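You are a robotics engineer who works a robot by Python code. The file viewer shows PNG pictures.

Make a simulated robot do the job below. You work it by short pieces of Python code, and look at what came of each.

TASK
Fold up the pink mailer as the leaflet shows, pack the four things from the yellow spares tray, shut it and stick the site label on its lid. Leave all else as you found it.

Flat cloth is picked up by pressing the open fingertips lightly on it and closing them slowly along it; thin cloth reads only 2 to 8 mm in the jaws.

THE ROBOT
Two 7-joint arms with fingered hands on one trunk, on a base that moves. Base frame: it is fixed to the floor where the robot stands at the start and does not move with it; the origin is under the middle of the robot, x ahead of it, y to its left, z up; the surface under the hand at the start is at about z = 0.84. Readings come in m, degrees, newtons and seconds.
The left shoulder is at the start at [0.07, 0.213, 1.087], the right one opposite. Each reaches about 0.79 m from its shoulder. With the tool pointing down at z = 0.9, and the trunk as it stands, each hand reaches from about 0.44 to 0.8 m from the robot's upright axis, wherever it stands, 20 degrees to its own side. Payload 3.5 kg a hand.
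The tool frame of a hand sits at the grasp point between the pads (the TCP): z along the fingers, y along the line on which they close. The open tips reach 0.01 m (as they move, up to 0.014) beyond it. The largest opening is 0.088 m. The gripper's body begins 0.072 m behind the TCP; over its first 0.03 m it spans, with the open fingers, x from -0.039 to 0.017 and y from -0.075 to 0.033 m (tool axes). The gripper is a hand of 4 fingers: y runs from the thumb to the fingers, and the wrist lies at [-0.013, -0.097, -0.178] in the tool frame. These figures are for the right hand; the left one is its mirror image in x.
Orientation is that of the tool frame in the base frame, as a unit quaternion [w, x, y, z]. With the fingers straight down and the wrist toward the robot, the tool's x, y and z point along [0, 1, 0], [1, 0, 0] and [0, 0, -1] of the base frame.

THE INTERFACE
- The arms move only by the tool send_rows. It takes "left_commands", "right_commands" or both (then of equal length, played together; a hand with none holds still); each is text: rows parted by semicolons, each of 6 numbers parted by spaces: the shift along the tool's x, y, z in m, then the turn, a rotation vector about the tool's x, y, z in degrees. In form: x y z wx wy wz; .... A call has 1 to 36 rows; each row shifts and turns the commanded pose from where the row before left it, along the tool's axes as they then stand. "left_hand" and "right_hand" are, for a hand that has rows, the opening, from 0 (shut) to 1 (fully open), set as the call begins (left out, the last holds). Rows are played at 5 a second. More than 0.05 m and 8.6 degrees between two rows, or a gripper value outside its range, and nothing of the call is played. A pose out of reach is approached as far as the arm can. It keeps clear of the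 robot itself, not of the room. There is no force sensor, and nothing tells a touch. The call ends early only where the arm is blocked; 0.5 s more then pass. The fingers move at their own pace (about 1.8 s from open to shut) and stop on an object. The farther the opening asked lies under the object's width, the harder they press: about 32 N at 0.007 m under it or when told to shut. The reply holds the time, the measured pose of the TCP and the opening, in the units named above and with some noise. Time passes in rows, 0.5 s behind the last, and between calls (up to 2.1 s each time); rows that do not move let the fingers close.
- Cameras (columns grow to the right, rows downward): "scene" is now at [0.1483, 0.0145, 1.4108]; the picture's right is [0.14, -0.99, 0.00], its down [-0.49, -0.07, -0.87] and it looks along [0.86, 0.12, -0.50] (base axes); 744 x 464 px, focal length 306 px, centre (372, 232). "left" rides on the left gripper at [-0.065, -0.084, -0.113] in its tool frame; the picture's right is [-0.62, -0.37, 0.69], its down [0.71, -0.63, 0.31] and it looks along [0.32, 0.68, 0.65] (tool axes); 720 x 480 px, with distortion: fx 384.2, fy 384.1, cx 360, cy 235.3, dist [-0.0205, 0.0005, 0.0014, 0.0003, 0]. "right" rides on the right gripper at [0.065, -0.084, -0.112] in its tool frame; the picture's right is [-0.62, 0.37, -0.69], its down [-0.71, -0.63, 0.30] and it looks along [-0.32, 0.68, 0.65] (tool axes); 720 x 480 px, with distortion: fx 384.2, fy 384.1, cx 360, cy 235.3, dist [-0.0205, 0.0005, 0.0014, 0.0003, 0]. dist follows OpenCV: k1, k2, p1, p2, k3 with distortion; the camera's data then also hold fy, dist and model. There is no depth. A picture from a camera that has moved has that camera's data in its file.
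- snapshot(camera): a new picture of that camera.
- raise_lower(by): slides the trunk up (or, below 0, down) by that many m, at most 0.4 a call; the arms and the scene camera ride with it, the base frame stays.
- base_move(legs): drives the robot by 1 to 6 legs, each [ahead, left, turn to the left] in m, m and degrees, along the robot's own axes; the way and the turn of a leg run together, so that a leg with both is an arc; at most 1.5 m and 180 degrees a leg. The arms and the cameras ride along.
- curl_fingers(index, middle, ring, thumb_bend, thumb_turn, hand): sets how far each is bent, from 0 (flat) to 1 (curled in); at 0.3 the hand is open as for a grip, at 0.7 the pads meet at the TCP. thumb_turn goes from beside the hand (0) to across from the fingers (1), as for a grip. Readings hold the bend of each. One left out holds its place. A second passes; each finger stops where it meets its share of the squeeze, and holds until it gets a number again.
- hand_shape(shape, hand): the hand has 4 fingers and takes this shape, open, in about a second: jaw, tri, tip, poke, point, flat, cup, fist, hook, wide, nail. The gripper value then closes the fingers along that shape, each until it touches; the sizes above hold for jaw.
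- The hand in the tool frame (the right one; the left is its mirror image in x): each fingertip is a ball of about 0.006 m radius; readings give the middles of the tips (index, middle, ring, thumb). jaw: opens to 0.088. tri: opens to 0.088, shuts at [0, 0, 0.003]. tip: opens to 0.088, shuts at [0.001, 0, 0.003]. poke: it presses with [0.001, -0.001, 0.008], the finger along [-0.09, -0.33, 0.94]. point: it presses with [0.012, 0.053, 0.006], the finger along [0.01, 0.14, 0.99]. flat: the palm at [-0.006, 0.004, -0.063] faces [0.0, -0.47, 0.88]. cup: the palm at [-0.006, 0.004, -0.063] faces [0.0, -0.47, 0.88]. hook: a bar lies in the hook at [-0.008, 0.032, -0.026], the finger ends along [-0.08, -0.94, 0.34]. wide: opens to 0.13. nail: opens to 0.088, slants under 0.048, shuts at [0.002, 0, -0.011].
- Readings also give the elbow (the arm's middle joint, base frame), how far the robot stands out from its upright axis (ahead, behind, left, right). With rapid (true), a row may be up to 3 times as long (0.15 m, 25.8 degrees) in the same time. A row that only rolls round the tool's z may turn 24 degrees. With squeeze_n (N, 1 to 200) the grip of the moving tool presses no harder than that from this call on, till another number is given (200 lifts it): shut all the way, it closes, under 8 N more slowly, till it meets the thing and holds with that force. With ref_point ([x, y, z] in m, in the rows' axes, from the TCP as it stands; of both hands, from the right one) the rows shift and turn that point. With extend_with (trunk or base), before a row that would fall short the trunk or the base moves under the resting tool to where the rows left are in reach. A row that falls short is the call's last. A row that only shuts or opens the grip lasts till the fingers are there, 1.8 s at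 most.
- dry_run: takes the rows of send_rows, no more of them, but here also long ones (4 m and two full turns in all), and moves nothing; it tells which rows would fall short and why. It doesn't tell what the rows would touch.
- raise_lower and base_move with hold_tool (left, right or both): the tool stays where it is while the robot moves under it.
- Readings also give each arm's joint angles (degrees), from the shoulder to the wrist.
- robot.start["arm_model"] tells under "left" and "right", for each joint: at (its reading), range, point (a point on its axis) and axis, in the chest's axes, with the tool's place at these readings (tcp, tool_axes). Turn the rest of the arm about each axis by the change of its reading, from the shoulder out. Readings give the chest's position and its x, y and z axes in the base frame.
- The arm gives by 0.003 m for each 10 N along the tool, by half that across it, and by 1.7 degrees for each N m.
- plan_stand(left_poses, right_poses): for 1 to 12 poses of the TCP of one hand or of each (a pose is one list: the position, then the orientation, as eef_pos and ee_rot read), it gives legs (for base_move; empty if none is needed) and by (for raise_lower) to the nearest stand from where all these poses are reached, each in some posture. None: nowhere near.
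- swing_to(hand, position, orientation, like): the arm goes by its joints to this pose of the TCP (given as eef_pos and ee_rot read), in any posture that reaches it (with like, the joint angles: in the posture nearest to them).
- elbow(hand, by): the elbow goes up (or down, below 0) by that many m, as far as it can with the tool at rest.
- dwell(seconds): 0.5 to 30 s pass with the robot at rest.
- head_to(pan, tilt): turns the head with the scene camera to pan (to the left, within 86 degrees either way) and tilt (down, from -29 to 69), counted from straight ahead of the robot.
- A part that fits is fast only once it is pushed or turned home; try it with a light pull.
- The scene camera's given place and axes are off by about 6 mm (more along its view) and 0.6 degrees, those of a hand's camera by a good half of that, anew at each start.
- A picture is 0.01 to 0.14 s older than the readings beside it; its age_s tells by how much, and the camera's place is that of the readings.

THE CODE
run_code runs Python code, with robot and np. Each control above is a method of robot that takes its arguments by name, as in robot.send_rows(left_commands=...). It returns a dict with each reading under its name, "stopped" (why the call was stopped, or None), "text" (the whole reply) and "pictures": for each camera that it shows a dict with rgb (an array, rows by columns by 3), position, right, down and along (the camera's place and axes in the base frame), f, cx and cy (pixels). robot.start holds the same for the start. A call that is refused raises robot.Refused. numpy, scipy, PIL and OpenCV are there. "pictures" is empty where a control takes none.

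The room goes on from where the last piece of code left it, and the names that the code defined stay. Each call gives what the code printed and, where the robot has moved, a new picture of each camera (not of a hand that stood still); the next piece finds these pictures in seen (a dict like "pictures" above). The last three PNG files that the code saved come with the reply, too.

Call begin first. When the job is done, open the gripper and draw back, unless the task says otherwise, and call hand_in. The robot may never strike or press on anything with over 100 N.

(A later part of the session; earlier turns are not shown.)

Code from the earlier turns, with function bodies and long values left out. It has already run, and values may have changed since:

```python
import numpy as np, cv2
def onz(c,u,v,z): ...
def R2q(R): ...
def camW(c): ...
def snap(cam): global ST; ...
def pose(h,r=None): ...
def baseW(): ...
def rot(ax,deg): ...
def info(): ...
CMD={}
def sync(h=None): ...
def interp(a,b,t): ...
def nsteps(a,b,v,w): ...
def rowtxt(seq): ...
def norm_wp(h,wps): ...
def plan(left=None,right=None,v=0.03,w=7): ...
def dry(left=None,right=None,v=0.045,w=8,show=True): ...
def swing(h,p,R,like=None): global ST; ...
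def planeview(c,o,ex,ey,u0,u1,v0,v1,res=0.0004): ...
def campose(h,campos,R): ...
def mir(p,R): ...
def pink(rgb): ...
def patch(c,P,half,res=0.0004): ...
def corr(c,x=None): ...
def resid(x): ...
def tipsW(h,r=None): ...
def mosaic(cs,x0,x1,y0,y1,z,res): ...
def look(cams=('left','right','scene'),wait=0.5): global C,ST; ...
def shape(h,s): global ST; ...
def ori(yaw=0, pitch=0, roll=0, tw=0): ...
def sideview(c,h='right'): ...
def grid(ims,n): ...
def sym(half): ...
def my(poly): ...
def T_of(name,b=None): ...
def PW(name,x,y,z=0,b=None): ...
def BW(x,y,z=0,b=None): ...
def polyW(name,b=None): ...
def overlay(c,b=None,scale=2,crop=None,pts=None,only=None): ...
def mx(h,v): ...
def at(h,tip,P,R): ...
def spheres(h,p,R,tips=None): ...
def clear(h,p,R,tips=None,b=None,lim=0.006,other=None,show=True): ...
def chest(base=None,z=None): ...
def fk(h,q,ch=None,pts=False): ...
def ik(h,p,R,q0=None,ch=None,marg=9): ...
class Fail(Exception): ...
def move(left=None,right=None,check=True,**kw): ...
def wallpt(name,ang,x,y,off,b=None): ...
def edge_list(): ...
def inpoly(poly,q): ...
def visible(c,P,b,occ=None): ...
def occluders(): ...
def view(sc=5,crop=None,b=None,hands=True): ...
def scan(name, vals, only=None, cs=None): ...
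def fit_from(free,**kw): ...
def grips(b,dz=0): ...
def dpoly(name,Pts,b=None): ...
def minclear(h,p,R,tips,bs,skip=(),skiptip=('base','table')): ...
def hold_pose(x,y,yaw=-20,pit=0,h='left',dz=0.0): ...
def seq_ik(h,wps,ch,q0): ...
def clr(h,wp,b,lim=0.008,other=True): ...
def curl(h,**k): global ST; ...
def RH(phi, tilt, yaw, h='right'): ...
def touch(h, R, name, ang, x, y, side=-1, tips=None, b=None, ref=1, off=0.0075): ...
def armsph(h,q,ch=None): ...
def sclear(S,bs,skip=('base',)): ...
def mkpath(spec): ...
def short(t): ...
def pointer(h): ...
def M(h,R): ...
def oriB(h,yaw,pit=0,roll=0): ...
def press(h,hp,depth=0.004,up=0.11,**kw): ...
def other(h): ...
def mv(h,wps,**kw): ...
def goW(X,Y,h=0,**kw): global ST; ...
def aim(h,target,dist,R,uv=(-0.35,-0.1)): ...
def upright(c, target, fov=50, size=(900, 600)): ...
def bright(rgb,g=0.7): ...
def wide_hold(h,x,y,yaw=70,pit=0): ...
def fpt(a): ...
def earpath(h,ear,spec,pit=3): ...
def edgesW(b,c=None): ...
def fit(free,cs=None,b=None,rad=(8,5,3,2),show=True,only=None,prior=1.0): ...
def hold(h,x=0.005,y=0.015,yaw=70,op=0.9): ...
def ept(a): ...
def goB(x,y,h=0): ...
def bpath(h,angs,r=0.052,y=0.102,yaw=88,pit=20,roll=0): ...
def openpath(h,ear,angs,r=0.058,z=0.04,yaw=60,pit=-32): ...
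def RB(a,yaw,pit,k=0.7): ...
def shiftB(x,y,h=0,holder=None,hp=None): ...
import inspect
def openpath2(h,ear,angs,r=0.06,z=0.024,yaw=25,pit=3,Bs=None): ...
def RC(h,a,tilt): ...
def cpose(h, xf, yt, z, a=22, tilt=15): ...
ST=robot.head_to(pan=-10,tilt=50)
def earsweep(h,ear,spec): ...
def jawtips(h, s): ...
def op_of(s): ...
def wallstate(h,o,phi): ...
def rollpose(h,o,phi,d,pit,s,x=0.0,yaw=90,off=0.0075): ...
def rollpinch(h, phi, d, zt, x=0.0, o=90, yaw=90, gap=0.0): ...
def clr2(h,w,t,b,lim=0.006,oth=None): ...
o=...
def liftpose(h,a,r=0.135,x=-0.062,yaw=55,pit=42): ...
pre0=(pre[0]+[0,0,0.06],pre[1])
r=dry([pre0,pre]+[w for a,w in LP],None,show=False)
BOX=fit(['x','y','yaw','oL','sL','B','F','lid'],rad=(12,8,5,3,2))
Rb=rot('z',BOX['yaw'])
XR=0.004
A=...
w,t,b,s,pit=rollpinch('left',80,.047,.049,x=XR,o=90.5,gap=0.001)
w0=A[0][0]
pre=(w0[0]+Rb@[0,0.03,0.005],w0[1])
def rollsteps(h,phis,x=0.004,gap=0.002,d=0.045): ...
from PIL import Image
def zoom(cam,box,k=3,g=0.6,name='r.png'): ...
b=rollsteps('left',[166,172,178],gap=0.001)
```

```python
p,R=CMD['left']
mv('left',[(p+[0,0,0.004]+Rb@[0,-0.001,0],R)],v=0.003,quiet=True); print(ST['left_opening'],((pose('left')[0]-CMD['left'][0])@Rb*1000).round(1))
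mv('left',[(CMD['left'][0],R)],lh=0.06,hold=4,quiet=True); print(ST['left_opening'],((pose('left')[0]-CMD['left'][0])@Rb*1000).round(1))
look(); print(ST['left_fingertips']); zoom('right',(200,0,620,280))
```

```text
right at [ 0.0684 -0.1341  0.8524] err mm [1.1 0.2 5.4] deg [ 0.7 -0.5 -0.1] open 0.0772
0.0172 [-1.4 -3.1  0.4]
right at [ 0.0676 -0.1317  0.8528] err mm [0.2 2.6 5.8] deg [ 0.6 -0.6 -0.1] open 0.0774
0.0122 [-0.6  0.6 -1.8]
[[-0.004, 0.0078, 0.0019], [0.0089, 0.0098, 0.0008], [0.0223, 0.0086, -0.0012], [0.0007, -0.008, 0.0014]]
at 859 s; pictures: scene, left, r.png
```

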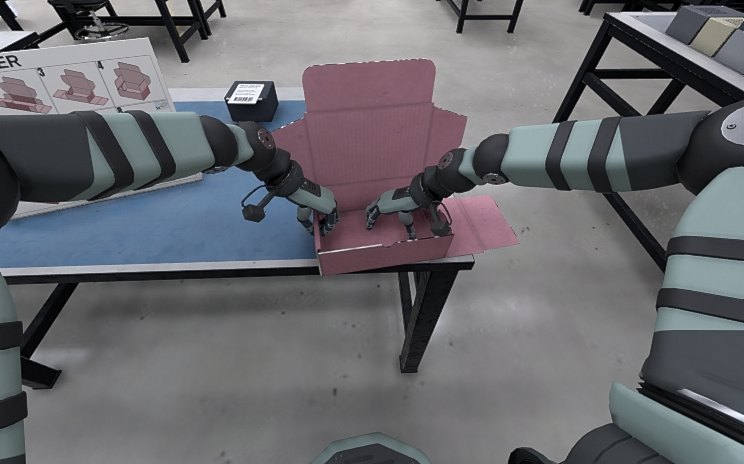

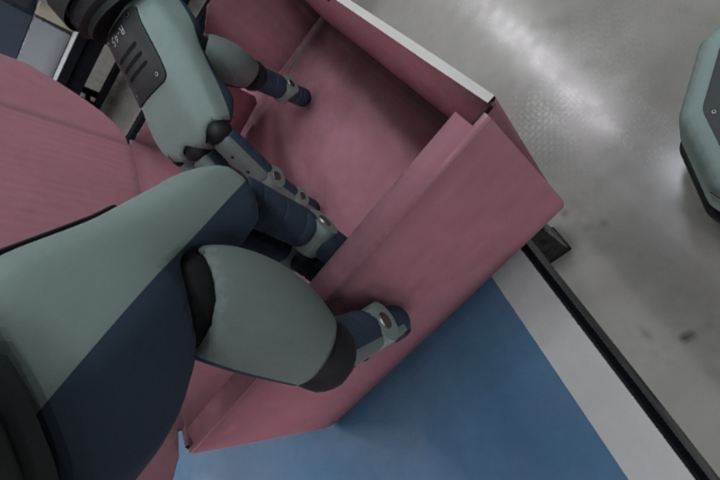

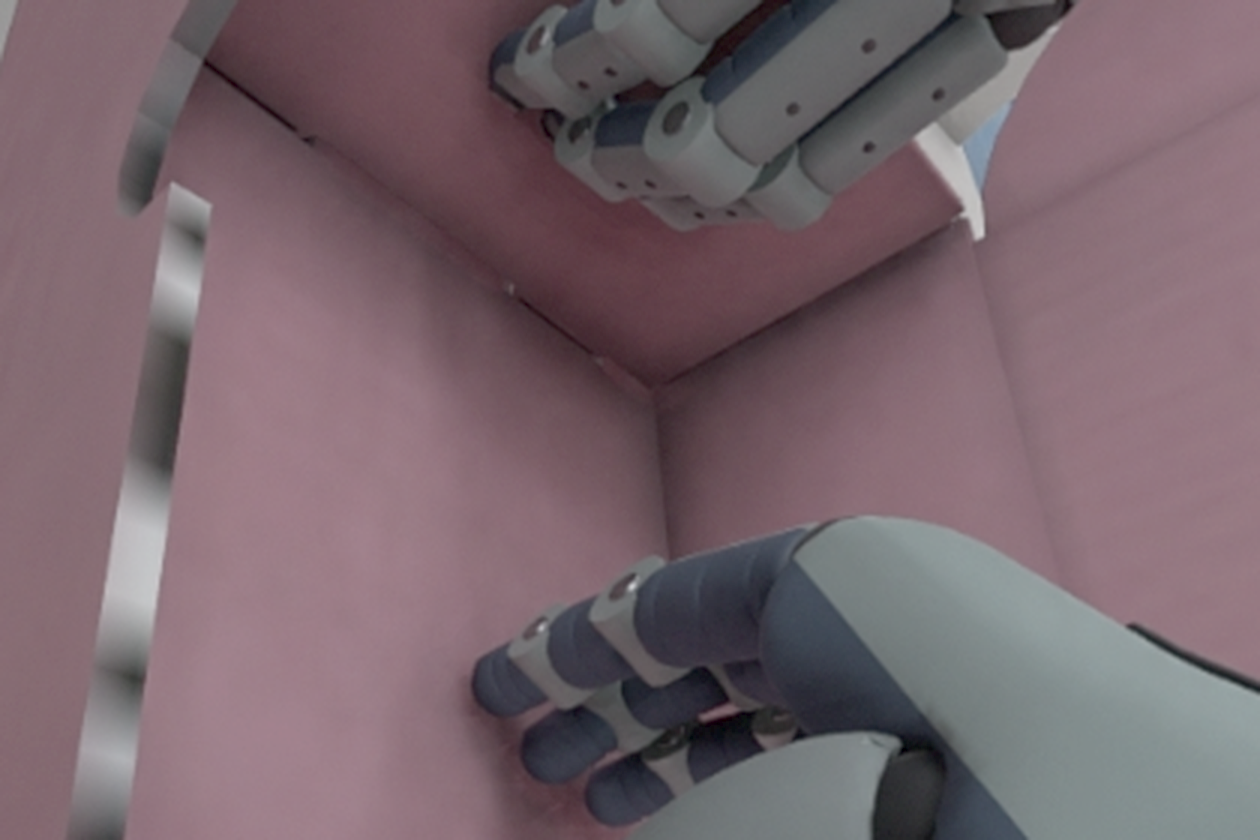

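```python
p,R=CMD['left']
mv('left',[(p+[0,0,-0.007],R)],v=0.003,hold=2,quiet=True); print(ST['left_opening'],((pose('left')[0]-CMD['left'][0])@Rb*1000).round(1))
look(); a=zoom('right',(200,0,520,200),name=None)
mv('left',[(p+[0,0,-0.003],R)],lh=0.3,hold=4,quiet=True); print(ST['left_opening'],((pose('left')[0]-CMD['left'][0])@Rb*1000).round(1))
look(); grid([a,zoom('right',(200,0,520,200),name=None)],1).save('r.png')
```

```text
left at [0.043  0.0131 0.8851] err mm [-1.5  1.1  5.8] deg [ 0.1 -0.1 -0.1] open 0.0098
right at [ 0.0674 -0.1343  0.8514] err mm [0.1 0.1 4.4] deg [ 0.5 -0.5 -0.2] open 0.0768
0.0098 [-1.4  1.3  5.8]
right at [ 0.0675 -0.1346  0.8515] err mm [ 0.2 -0.2  4.5] deg [ 0.6 -0.4 -0.1] open 0.0767
0.0271 [-1.  -0.8  1.4]
at 864 s; pictures: scene, left, r.png
```

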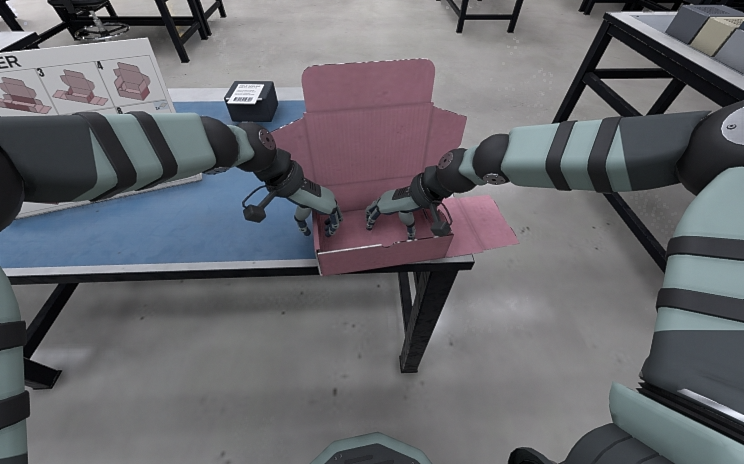

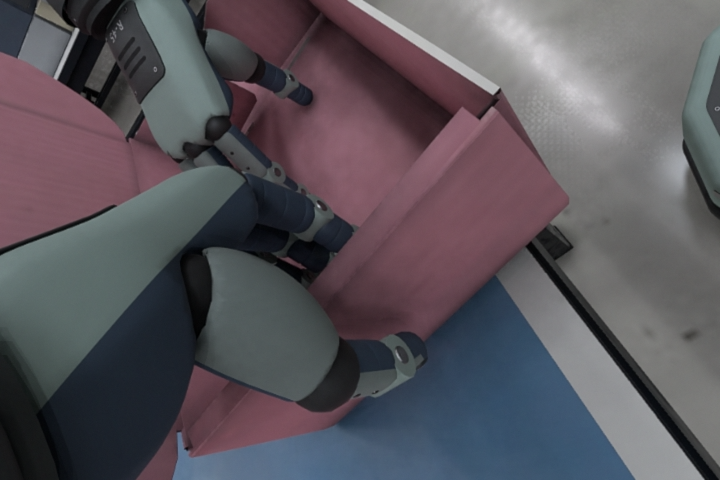

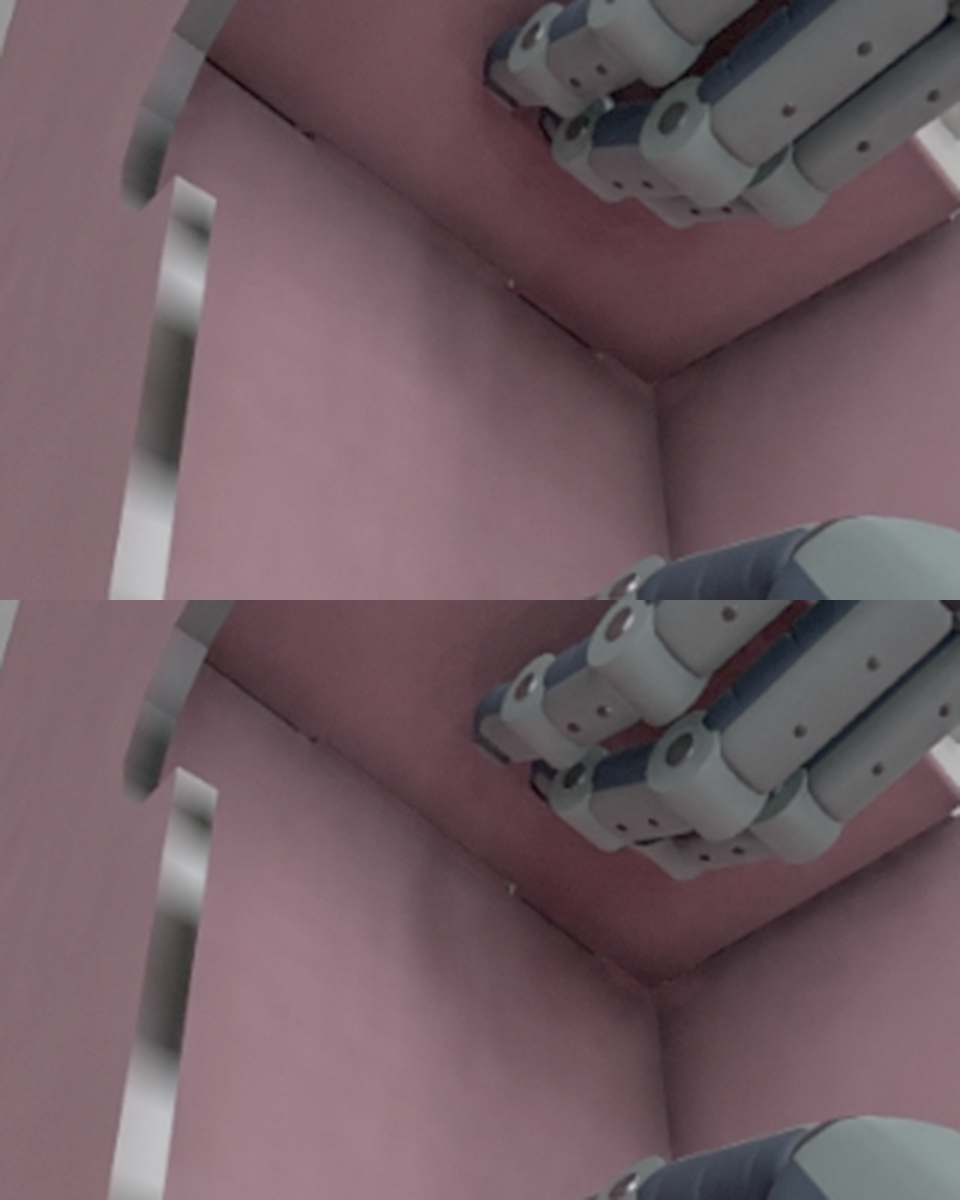

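```python
BOX.update(oL=90.5,sL=89.5,iL=90,eBL=90,eFL=90)
p,R=CMD['left']
mv('left',[(p+[0,0,0.07],R),(BW(-0.04,0.20,0.15),oriB('left',60,0))],v=0.02,lh=0.5,quiet=True)
p,R=CMD['right']; move(right=(p+[0,0,0.02],R),v=0.01,quiet=True); move(right=(p+[0,0,0.14],R),quiet=True)
move(right=(BW(-0.04,-0.05,0.15),oriB('right',60,0)),left=(CMD['left'][0],None),rh=op_of(0.075),lh=0.9,quiet=True)
goB(-0.53,-0.10)
ST=robot.head_to(pan=8,tilt=48)
look(); BOX=fit(['x','y','yaw'],rad=(14,10,6,3,2)); BOX=fit(['x','y','yaw','B','lid','F','eBR','eFR','oL','lR','lL']); view(); Rb=rot('z',BOX['yaw'])
```

```text
right at [ 0.0677 -0.1341  0.8513] err mm [0.4 0.2 4.3] deg [ 0.7 -0.5 -0.1] open 0.078
base None [0.5103, 1.0369, -89.8]
baseW [-0.4544 -0.273   7.9   ]
fit {'x': 0.0646, 'y': -0.1072, 'yaw': 8.4} n [298, 378, 433] med 0.57
fit {'x': 0.0651, 'y': -0.1072, 'yaw': 8.6, 'B': 85.6, 'lid': 0.9, 'F': 85.4, 'eBR': 86.8, 'eFR': 89.7, 'oL': 89.1, 'lR': 5.4, 'lL': 0.3} n [305, 372, 469] med 0.52
at 874 s; pictures: scene, right, left, s.png, h.png
```

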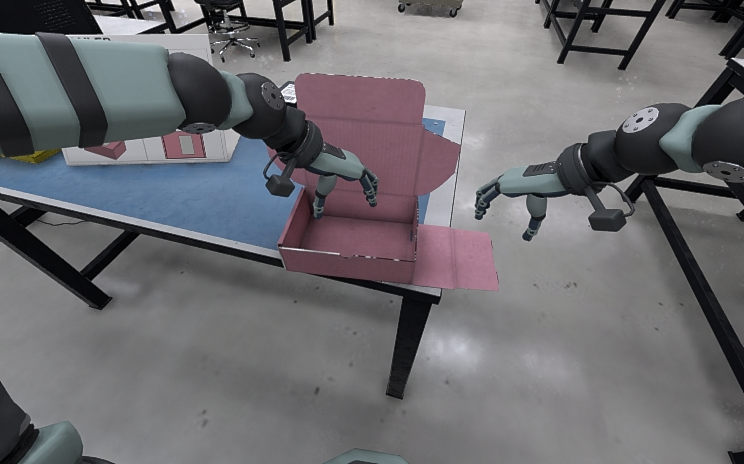

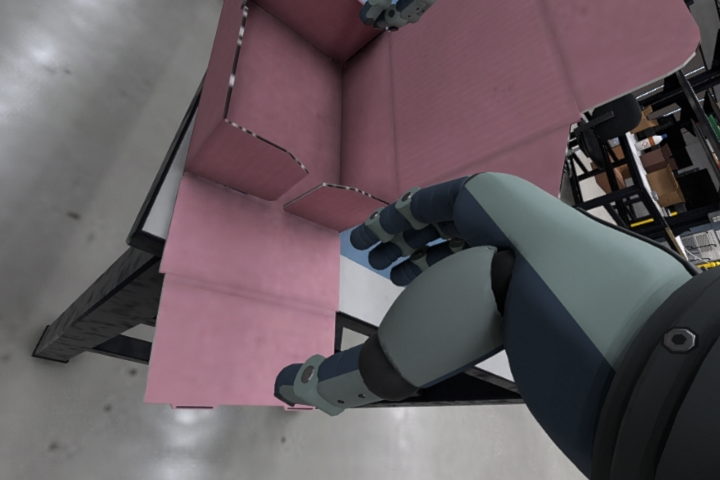

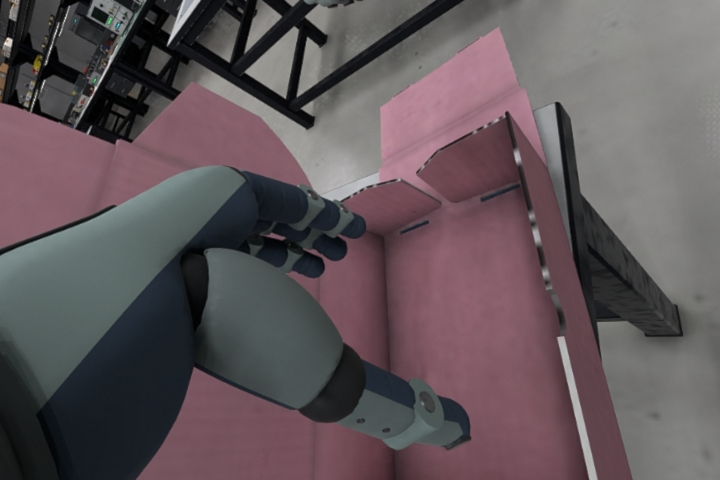

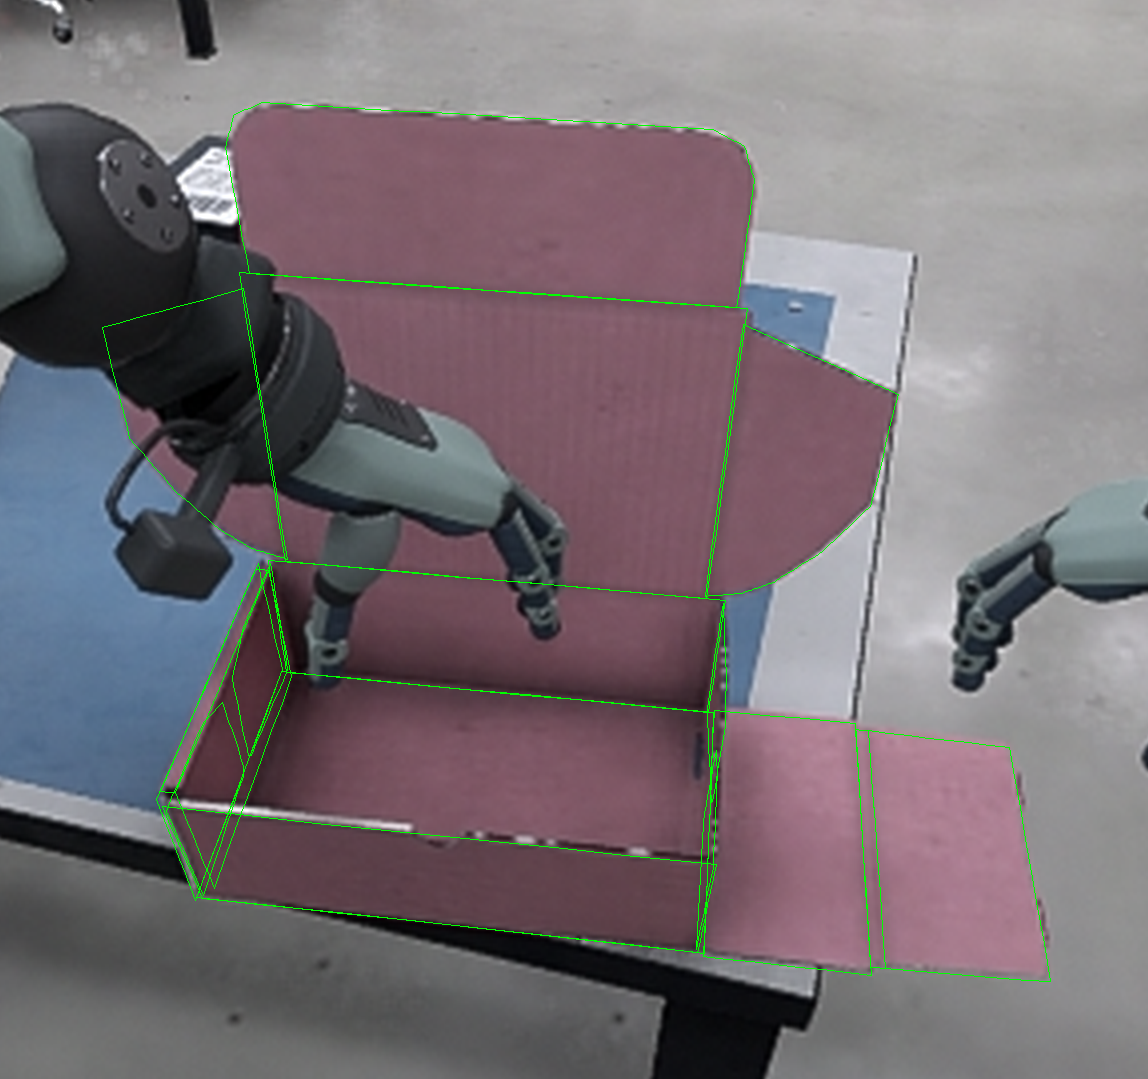

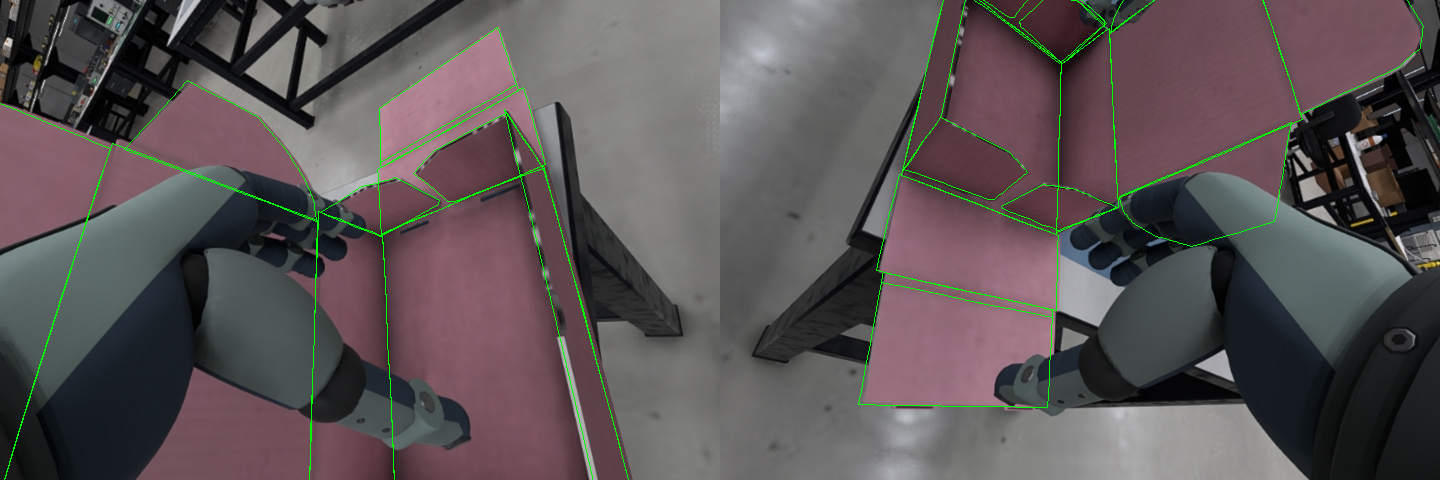

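```python
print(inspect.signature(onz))
for u,z in [((726,60),0.84),((744,85),0.84),((744,385),0.15),((632,196),0.0)]: print(u,onz(C['scene'],u,z))
hold('left',0.0,0.030,60)
XR=0.004
A=[rollpose('right',o,phi,d,pit,0.075,x=XR) for o,phi,d,pit in [(-6,0,.056,72),(5,3,.056,72),(20,10,.055,68),(40,16,.053,58),(55,16,.052,55),(70,16,.052,55),(88,20,.051,53),(90.5,38,.05,50),(90.5,58,.048,46)]]
w,t,b,s,pit=rollpinch('right',80,.047,.049,x=XR,o=90.5,gap=0.002); A.append((w,t,b))
for a in A: print(a[0][0],clr2('right',*a,lim=0.01,oth=spheres('left',*pose('left'))))
w0=A[0][0]; pre=(w0[0]+Rb@[0,-0.05,0.0],w0[1]); pre0=(pre[0]+[0,0,0.10],oriB('right',85,50))
r=dry(None,[pre0,pre]+[a[0] for a in A],show=False); print(short(r['text']))
o=seq_ik('right',[pre0,pre]+[a[0] for a in A],chest(),ST['right_joint angles']); print([(q,float(e)) for q,e in o]); print(fk('right',o[1][0],pts=True)[2][[3,5]])
```

```text
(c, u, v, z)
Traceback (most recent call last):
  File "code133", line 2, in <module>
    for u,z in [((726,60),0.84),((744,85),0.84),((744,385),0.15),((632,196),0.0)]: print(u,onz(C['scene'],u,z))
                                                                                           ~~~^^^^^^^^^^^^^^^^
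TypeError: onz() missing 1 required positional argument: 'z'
at 874 s; pictures: none, as the robot has not moved
```

```python
for u,z in [((726,60),0.84),((744,85),0.84),((744,385),0.15),((632,196),0.0)]: print(u,onz(C['scene'],*u,z))
hold('left',0.0,0.030,60)
XR=0.004
A=[rollpose('right',o,phi,d,pit,0.075,x=XR) for o,phi,d,pit in [(-6,0,.056,72),(5,3,.056,72),(20,10,.055,68),(40,16,.053,58),(55,16,.052,55),(70,16,.052,55),(88,20,.051,53),(90.5,38,.05,50),(90.5,58,.048,46)]]
w,t,b,s,pit=rollpinch('right',80,.047,.049,x=XR,o=90.5,gap=0.002); A.append((w,t,b))
for a in A: print(a[0][0],clr2('right',*a,lim=0.01,oth=spheres('left',*pose('left'))))
w0=A[0][0]; pre=(w0[0]+Rb@[0,-0.05,0.0],w0[1]); pre0=(pre[0]+[0,0,0.10],oriB('right',85,50))
r=dry(None,[pre0,pre]+[a[0] for a in A],show=False); print(short(r['text']))
o=seq_ik('right',[pre0,pre]+[a[0] for a in A],chest(),ST['right_joint angles']); print([(q,float(e)) for q,e in o]); print(fk('right',o[1][0],pts=True)[2][[3,5]])
```

```text
(726, 60) [ 1.5753 -1.3948  0.84  ]
(744, 85) [ 1.2778 -1.3346  0.84  ]
(744, 385) [ 0.369  -1.4762  0.15  ]
(632, 196) [ 1.6316 -1.5099  0.    ]
left at [ 0.0561 -0.0818  0.852 ] err mm [-0.6 -1.2  5. ] deg [-0.3 -0.7 -0.2] open 0.0765
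[ 0.1018 -0.3818  0.7874] {'f0/iR': -5, 'f1/iR': -6, 'f2/iR': -7}
[ 0.102  -0.3835  0.8176] {'f0/iR': -6, 'f1/iR': -6, 'f2/iR': -8}
[ 0.1009 -0.3759  0.8613] {'f0/iR': 0, 'f1/iR': -3, 'f2/iR': -2}
[ 0.0971 -0.3511  0.9092] {'f0/iR': 1, 'f1/iR': 1, 'f2/iR': 2}
[ 0.0931 -0.3246  0.9322] {'f0/iR': 0, 'f1/iR': 0, 'f2/iR': 2}
[ 0.0882 -0.2922  0.9468] {'f0/iR': 0, 'f1/iR': 0, 'f2/iR': 3}
[ 0.0814 -0.2476  0.9519] {'f0/iR': 0, 'f1/iR': 1, 'f2/iR': 3}
[ 0.0784 -0.2279  0.9459] {'f0/iR': 1, 'f1/iR': 1, 'f2/iR': 3}
[ 0.0767 -0.217   0.9349] {'thumb/eFR': 8, 'thumb/oR': 5, 'f0/iR': 0, 'f1/iR': 0, 'f2/iR': 3}
[ 0.0759 -0.2113  0.9203] {'thumb/eFR': 6, 'thumb/eBR': 8, 'thumb/oR': 3, 'f0/iR': 0, 'f1/iR': 0, 'f2/iR': 3}
right hand would fall short: row 11 (row 11: the arm is stretched; short by 0.012 m and 3.0 degrees; another posture of the arm reaches the last pose; with extend_with th
[(array([ 79.,  57.,  79.,  65., -20., -76., -90.]), 0.0), (array([  55.,   29.,  109.,   16.,   -0., -111., -114.]), 9.7), (array([  54.,   28.,  109.,   25.,   -1., -104., -115.]), 0.0), (array([  53.,   36.,  111.,   40.,    1.,  -96., -113.]), 0.0), (array([  57.,   44.,  110.,   56.,    3.,  -86., -111.]), 0.0), (array([  69.,   51.,  102.,   71.,   10.,  -72., -110.]), 0.0), (array([  74.,   50.,  101.,   76.,   13.,  -66., -109.]), 0.0), (array([  74.,   48.,  102.,   79.,   13.,  -60., -107.]), 0.0), (array([  76.,   44.,  102.,   82.,   14.,  -53., -107.]), 0.0), (array([  79.,   42.,  100.,   82.,   16.,  -50., -107.]), 0.0), (array([  81.,   40.,   97.,   82.,   18.,  -47., -108.]), 0.0), (array([  85.,   39.,   93.,   82.,   22.,  -44., -109.]), 0.0)]
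[[-0.1102 -0.5626  0.9009]
 [ 0.1388 -0.6267  0.7554]]
at 879 s; pictures: scene, left
```

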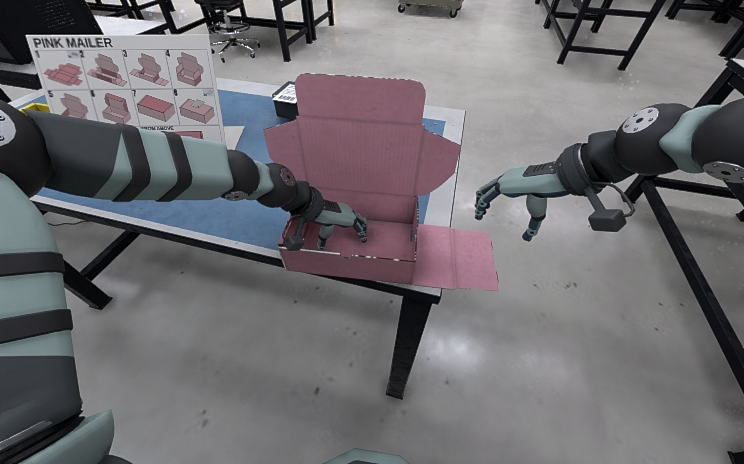

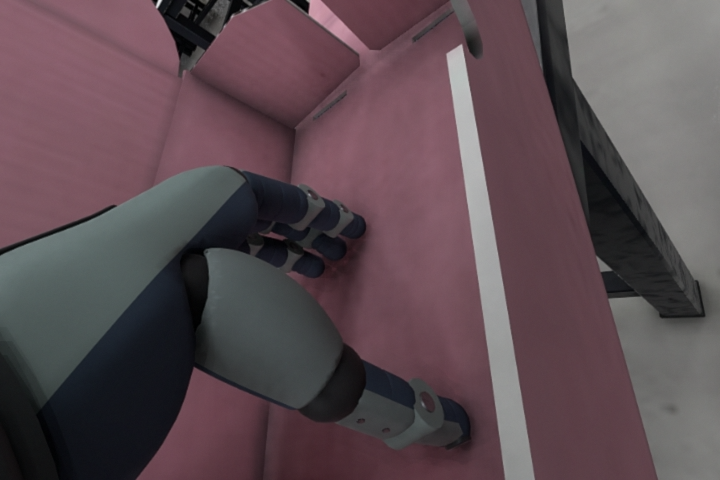

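```python
A=[rollpose('right',o,phi,d,pit,0.075,x=x,yaw=yw,off=off) for o,phi,d,pit,x,yw,off in [(-6,0,.058,76,-.015,68,.014),(5,3,.057,76,-.015,68,.013),(20,10,.055,70,-.01,74,.010),(40,16,.053,58,0,84,.0075),(55,16,.052,55,XR,90,.0075),(70,16,.052,55,XR,90,.0075),(88,20,.051,53,XR,90,.0075),(90.5,38,.05,50,XR,90,.0075),(90.5,58,.048,46,XR,90,.0075)]]
w,t,b,s,pit=rollpinch('right',80,.047,.049,x=XR,o=90.5,gap=0.002); A.append((w,t,b))
w0=A[0][0]; pre=(w0[0]+Rb@[-0.012,-0.045,0.0],w0[1]); pre0=(pre[0]+[0,0,0.10],oriB('right',68,55))
print(clr2('right',w0,A[0][1],BOX,lim=0.015),clr2('right',pre,A[0][1],BOX,lim=0.015),clr2('right',(pre[0]+[0,0,0.03],pre[1]),A[0][1],BOX,lim=0.015))
r=dry(None,[pre0,pre]+[a[0] for a in A],show=False); print(short(r['text']))
mv('right',[pre0],quiet=True); mv('right',[pre],v=0.02,quiet=True); mv('right',[w0],v=0.012,quiet=True)
mv('right',[a[0] for a in A[1:6]],v=0.010,w=3,quiet=True)
look(); b=fit(['x','y','yaw','oR','iR','B','F'],b=A[5][2],rad=(12,8,5,3,2)); view(b=b)
```

```text
{'f0/iR': 7, 'f1/iR': 5, 'f2/iR': 11} {} {'f0/iR': 13}
every row is in reach
left at [ 0.0561 -0.0817  0.8524] err mm [-0.6 -1.1  5.4] deg [-0.4 -0.8 -0.2] open 0.0785
left at [ 0.0564 -0.0821  0.8523] err mm [-0.3 -1.5  5.3] deg [-0.4 -0.8 -0.2] open 0.0795
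left at [ 0.0566 -0.0821  0.8522] err mm [-0.1 -1.4  5.2] deg [-0.4 -0.8 -0.2] open 0.0794
left at [ 0.0563 -0.0815  0.8527] err mm [-0.4 -0.9  5.7] deg [-0.3 -0.6 -0.3] open 0.0745
fit {'x': 0.0653, 'y': -0.1086, 'yaw': 9.2, 'oR': 71.4, 'iR': 7.3, 'B': 85.5, 'F': 86.3} n [162, 110, 395] med 0.53
at 891 s; pictures: scene, right, s.png, h.png
```

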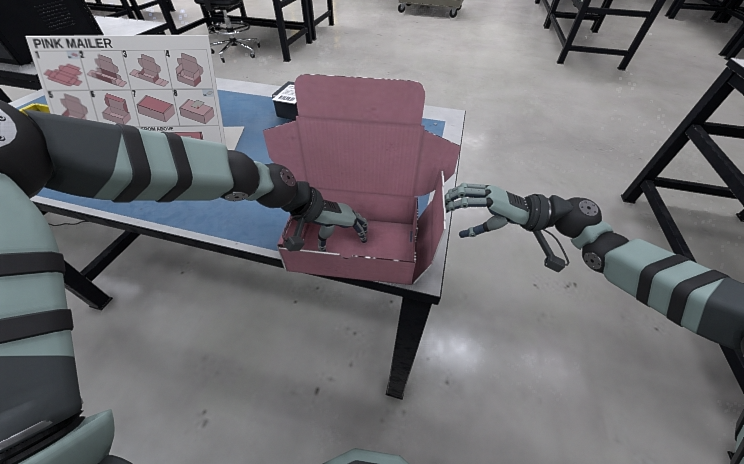

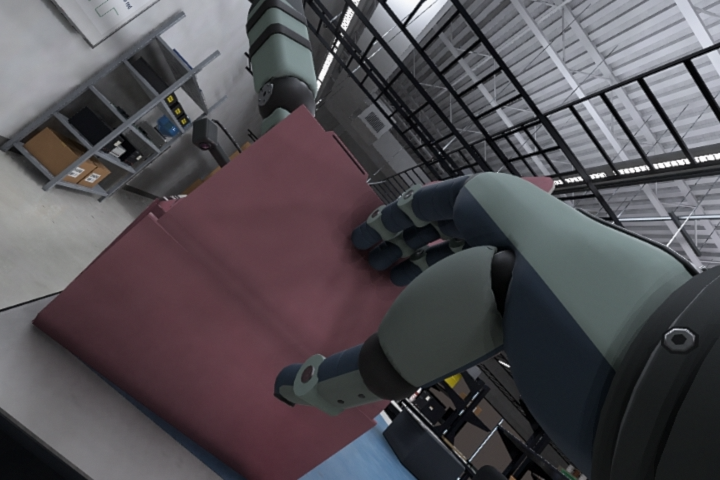

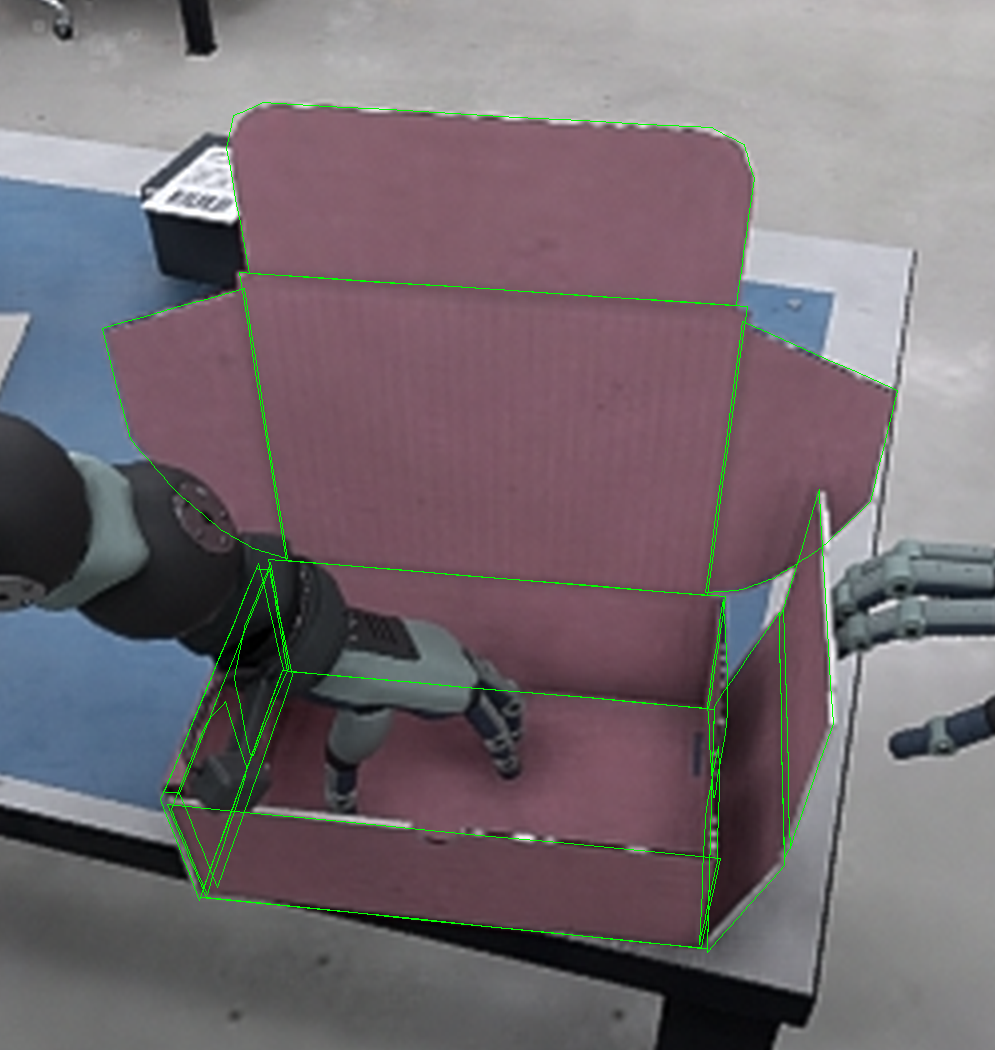

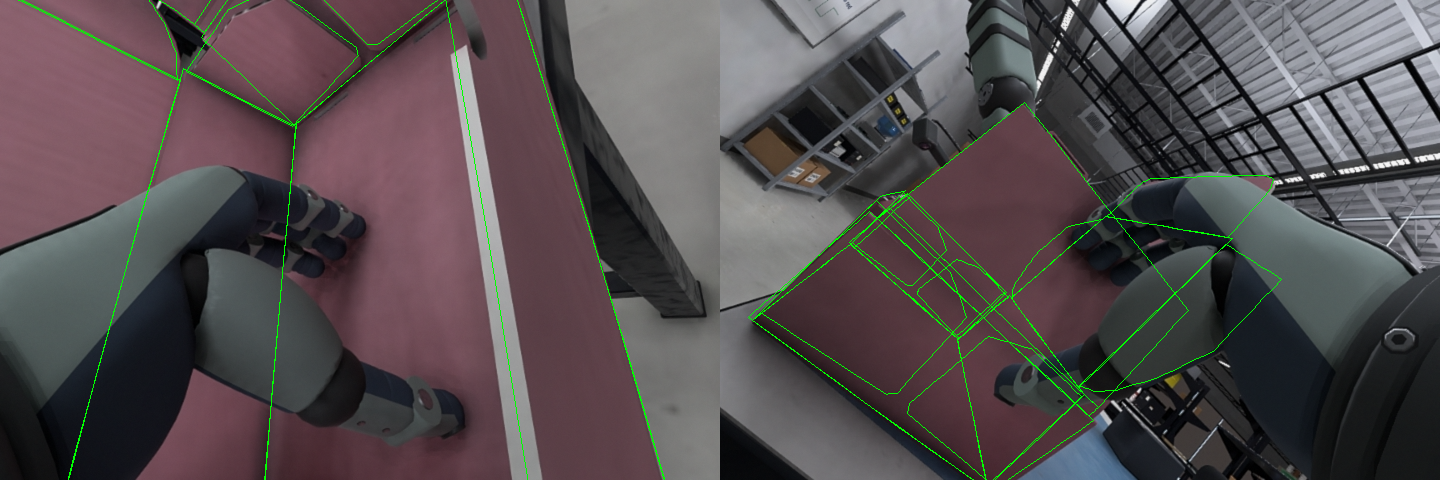

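```python
BOX.update(x=b['x'],y=b['y'],yaw=b['yaw']); Rb=rot('z',BOX['yaw'])
A=[rollpose('right',o,phi,d,pit,0.075,x=XR) for o,phi,d,pit in [(88,20,.051,53),(90.5,38,.05,50),(90.5,58,.048,46)]]
w,t,b,s,pit=rollpinch('right',80,.047,.049,x=XR,o=90.5,gap=0.002); A.append((w,t,b))
mv('right',[a[0] for a in A],v=0.007,w=3)
look(); b=fit(['x','y','yaw','iR','B','F'],b=A[-1][2],rad=(12,8,5,3,2)); view(b=b); print(ST['right_fingertips'])
```

```text
left at [ 0.0563 -0.0815  0.8527] err mm [-0.4 -0.9  5.7] deg [-0.4 -0.7 -0.3] open 0.0724
right at [ 0.0769 -0.213   0.9218] err mm [-0.1 -0.4  1.5] deg [ 0.2 -0.2 -0.2] open 0.0643
fit {'x': 0.0651, 'y': -0.107, 'yaw': 9.1, 'iR': 36.7, 'B': 84.9, 'F': 86.3} n [221, 173, 313] med 0.86
[[0.0044, 0.0362, 0.0024], [-0.0086, 0.0368, 0.004], [-0.0237, 0.0375, 0.0001], [0.0005, -0.0382, 0.0026]]
at 897 s; pictures: scene, right, s.png, h.png
```

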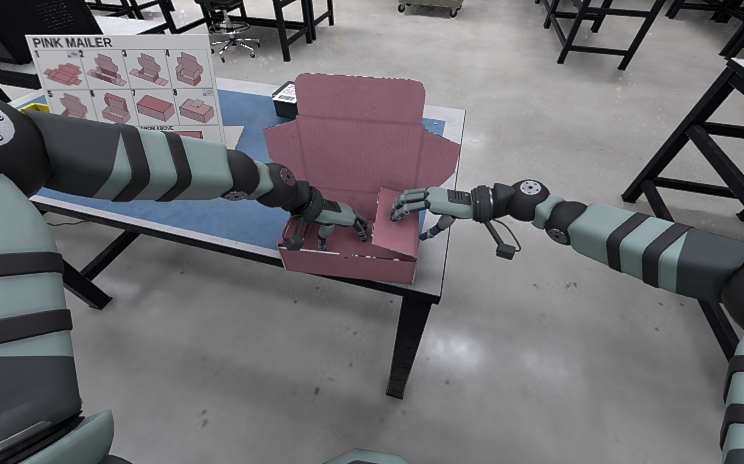

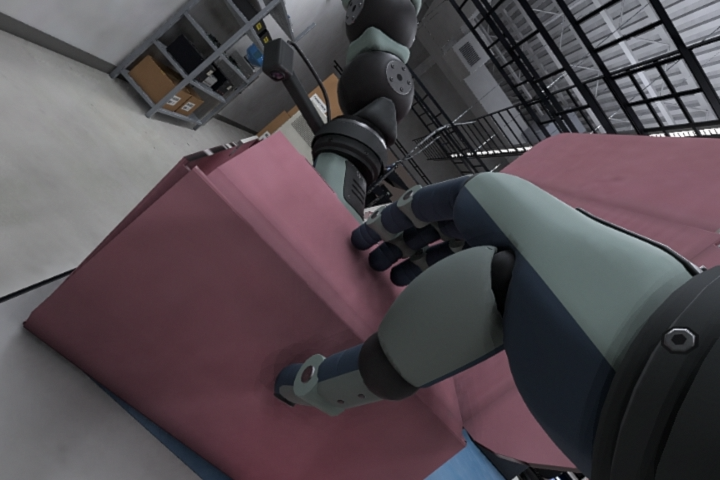

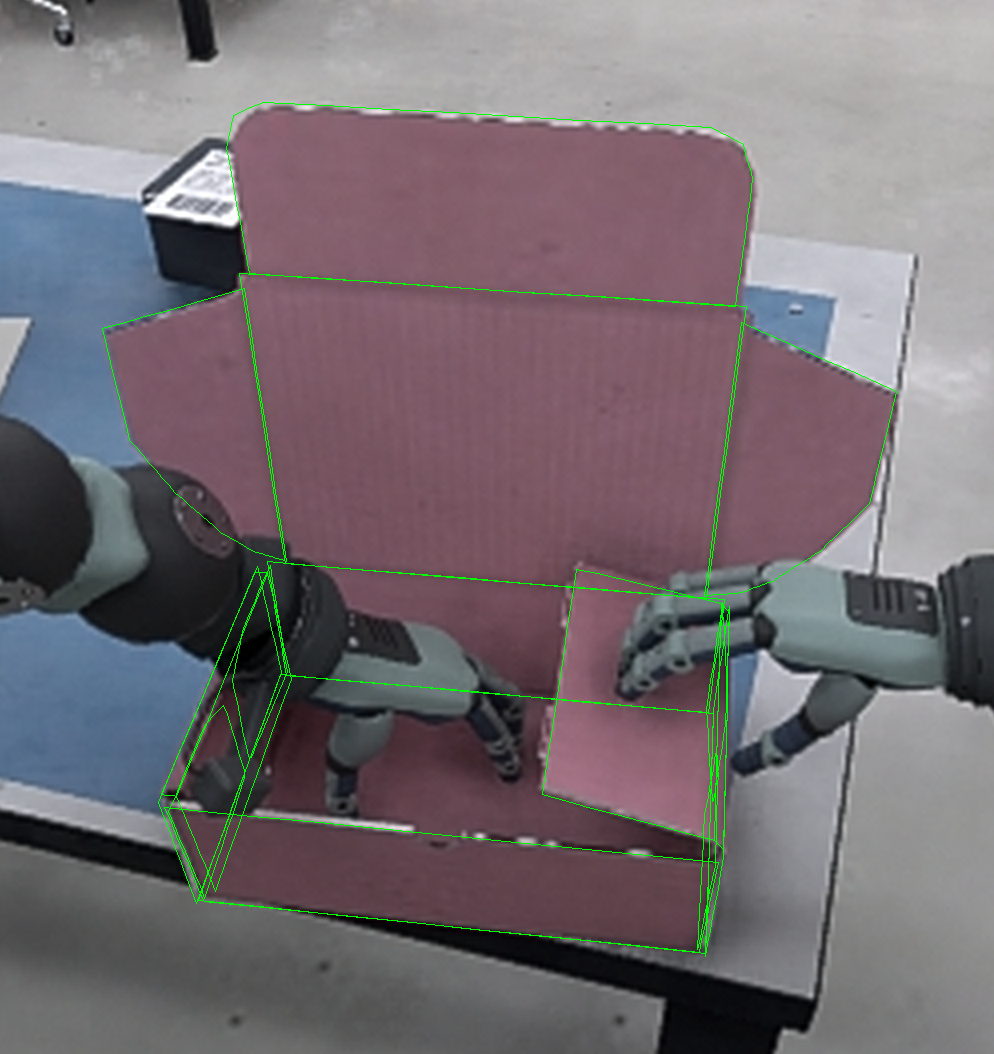

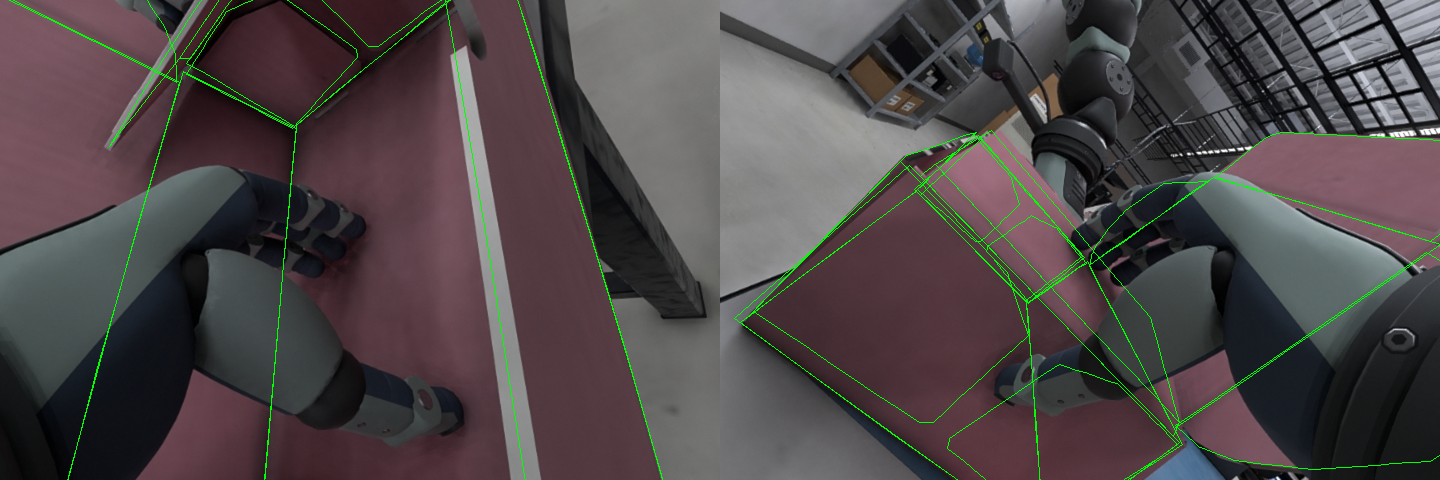

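```python
BOX.update(y=-0.1076,yaw=9.1)
b=rollsteps('right',[92,103,114,125],gap=0.001)
look(); b=fit(['x','y','yaw','iR','B','F'],b=b,rad=(12,8,5,3,2)); a=zoom('left',(100,0,520,280),k=2,name=None)
b=rollsteps('right',[134,143,152,160,166],gap=0.001)
look(); print(ST['right_fingertips']); grid([a,zoom('left',(100,0,520,280),k=2,name=None)],1).save('r.png')
```

```text
left at [ 0.0579 -0.0833  0.8516] err mm [ 1.2 -2.7  4.6] deg [-0.4 -0.7 -0.2] open 0.0719
92 s 0.0717 pit 34 open 0.0471 err [ 0.2 -2.2  0.2]
left at [ 0.058  -0.083   0.8519] err mm [ 1.3 -2.3  4.9] deg [-0.6 -1.  -0.2] open 0.0724
103 s 0.0680 pit 28 open 0.0553 err [0.1 1.5 0.8]
left at [ 0.0576 -0.0828  0.8519] err mm [ 0.9 -2.2  4.9] deg [-0.6 -0.9 -0.4] open 0.073
114 s 0.0636 pit 22 open 0.0512 err [-0.4  2.   0.4]
left at [ 0.0578 -0.0827  0.8517] err mm [ 1.1 -2.1  4.7] deg [-0.3 -0.6 -0.3] open 0.0724
125 s 0.0584 pit 16 open 0.0459 err [-0.4  2.1  0.9]
fit {'x': 0.0655, 'y': -0.1075, 'yaw': 8.6, 'iR': 69.1, 'B': 86.1, 'F': 85.8} n [94, 330, 269] med 0.80
left at [ 0.0578 -0.0826  0.8515] err mm [ 1.1 -2.   4.5] deg [-0.4 -0.6 -0.4] open 0.0711
134 s 0.0537 pit 12 open 0.0422 err [-0.4  1.4  1.8]
left at [ 0.058  -0.082   0.8521] err mm [ 1.3 -1.3  5.1] deg [-0.6 -0.8 -0.3] open 0.0716
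143 s 0.0486 pit 7 open 0.035 err [0.1 1.3 0.4]
left at [ 0.0579 -0.082   0.8524] err mm [ 1.2 -1.4  5.4] deg [-0.6 -0.9 -0.3] open 0.0731
152 s 0.0431 pit 3 open 0.0327 err [0.9 1.6 0.9]
left at [ 0.0582 -0.0824  0.8519] err mm [ 1.5 -1.7  4.9] deg [-0.6 -0.8 -0.2] open 0.0778
160 s 0.0378 pit -1 open 0.0243 err [ 0.6  0.2 -0.5]
left at [ 0.0578 -0.0819  0.8522] err mm [ 1.1 -1.3  5.2] deg [-0.6 -0.8 -0.2] open 0.0791
166 s 0.0336 pit -3 open 0.0221 err [-0.2  1.4  2. ]
[[0.0047, 0.0169, 0.0032], [-0.0086, 0.0159, 0.0027], [-0.0234, 0.0143, -0.0004], [0.0002, -0.0146, 0.0019]]
at 913 s; pictures: scene, right, left, r.png
```

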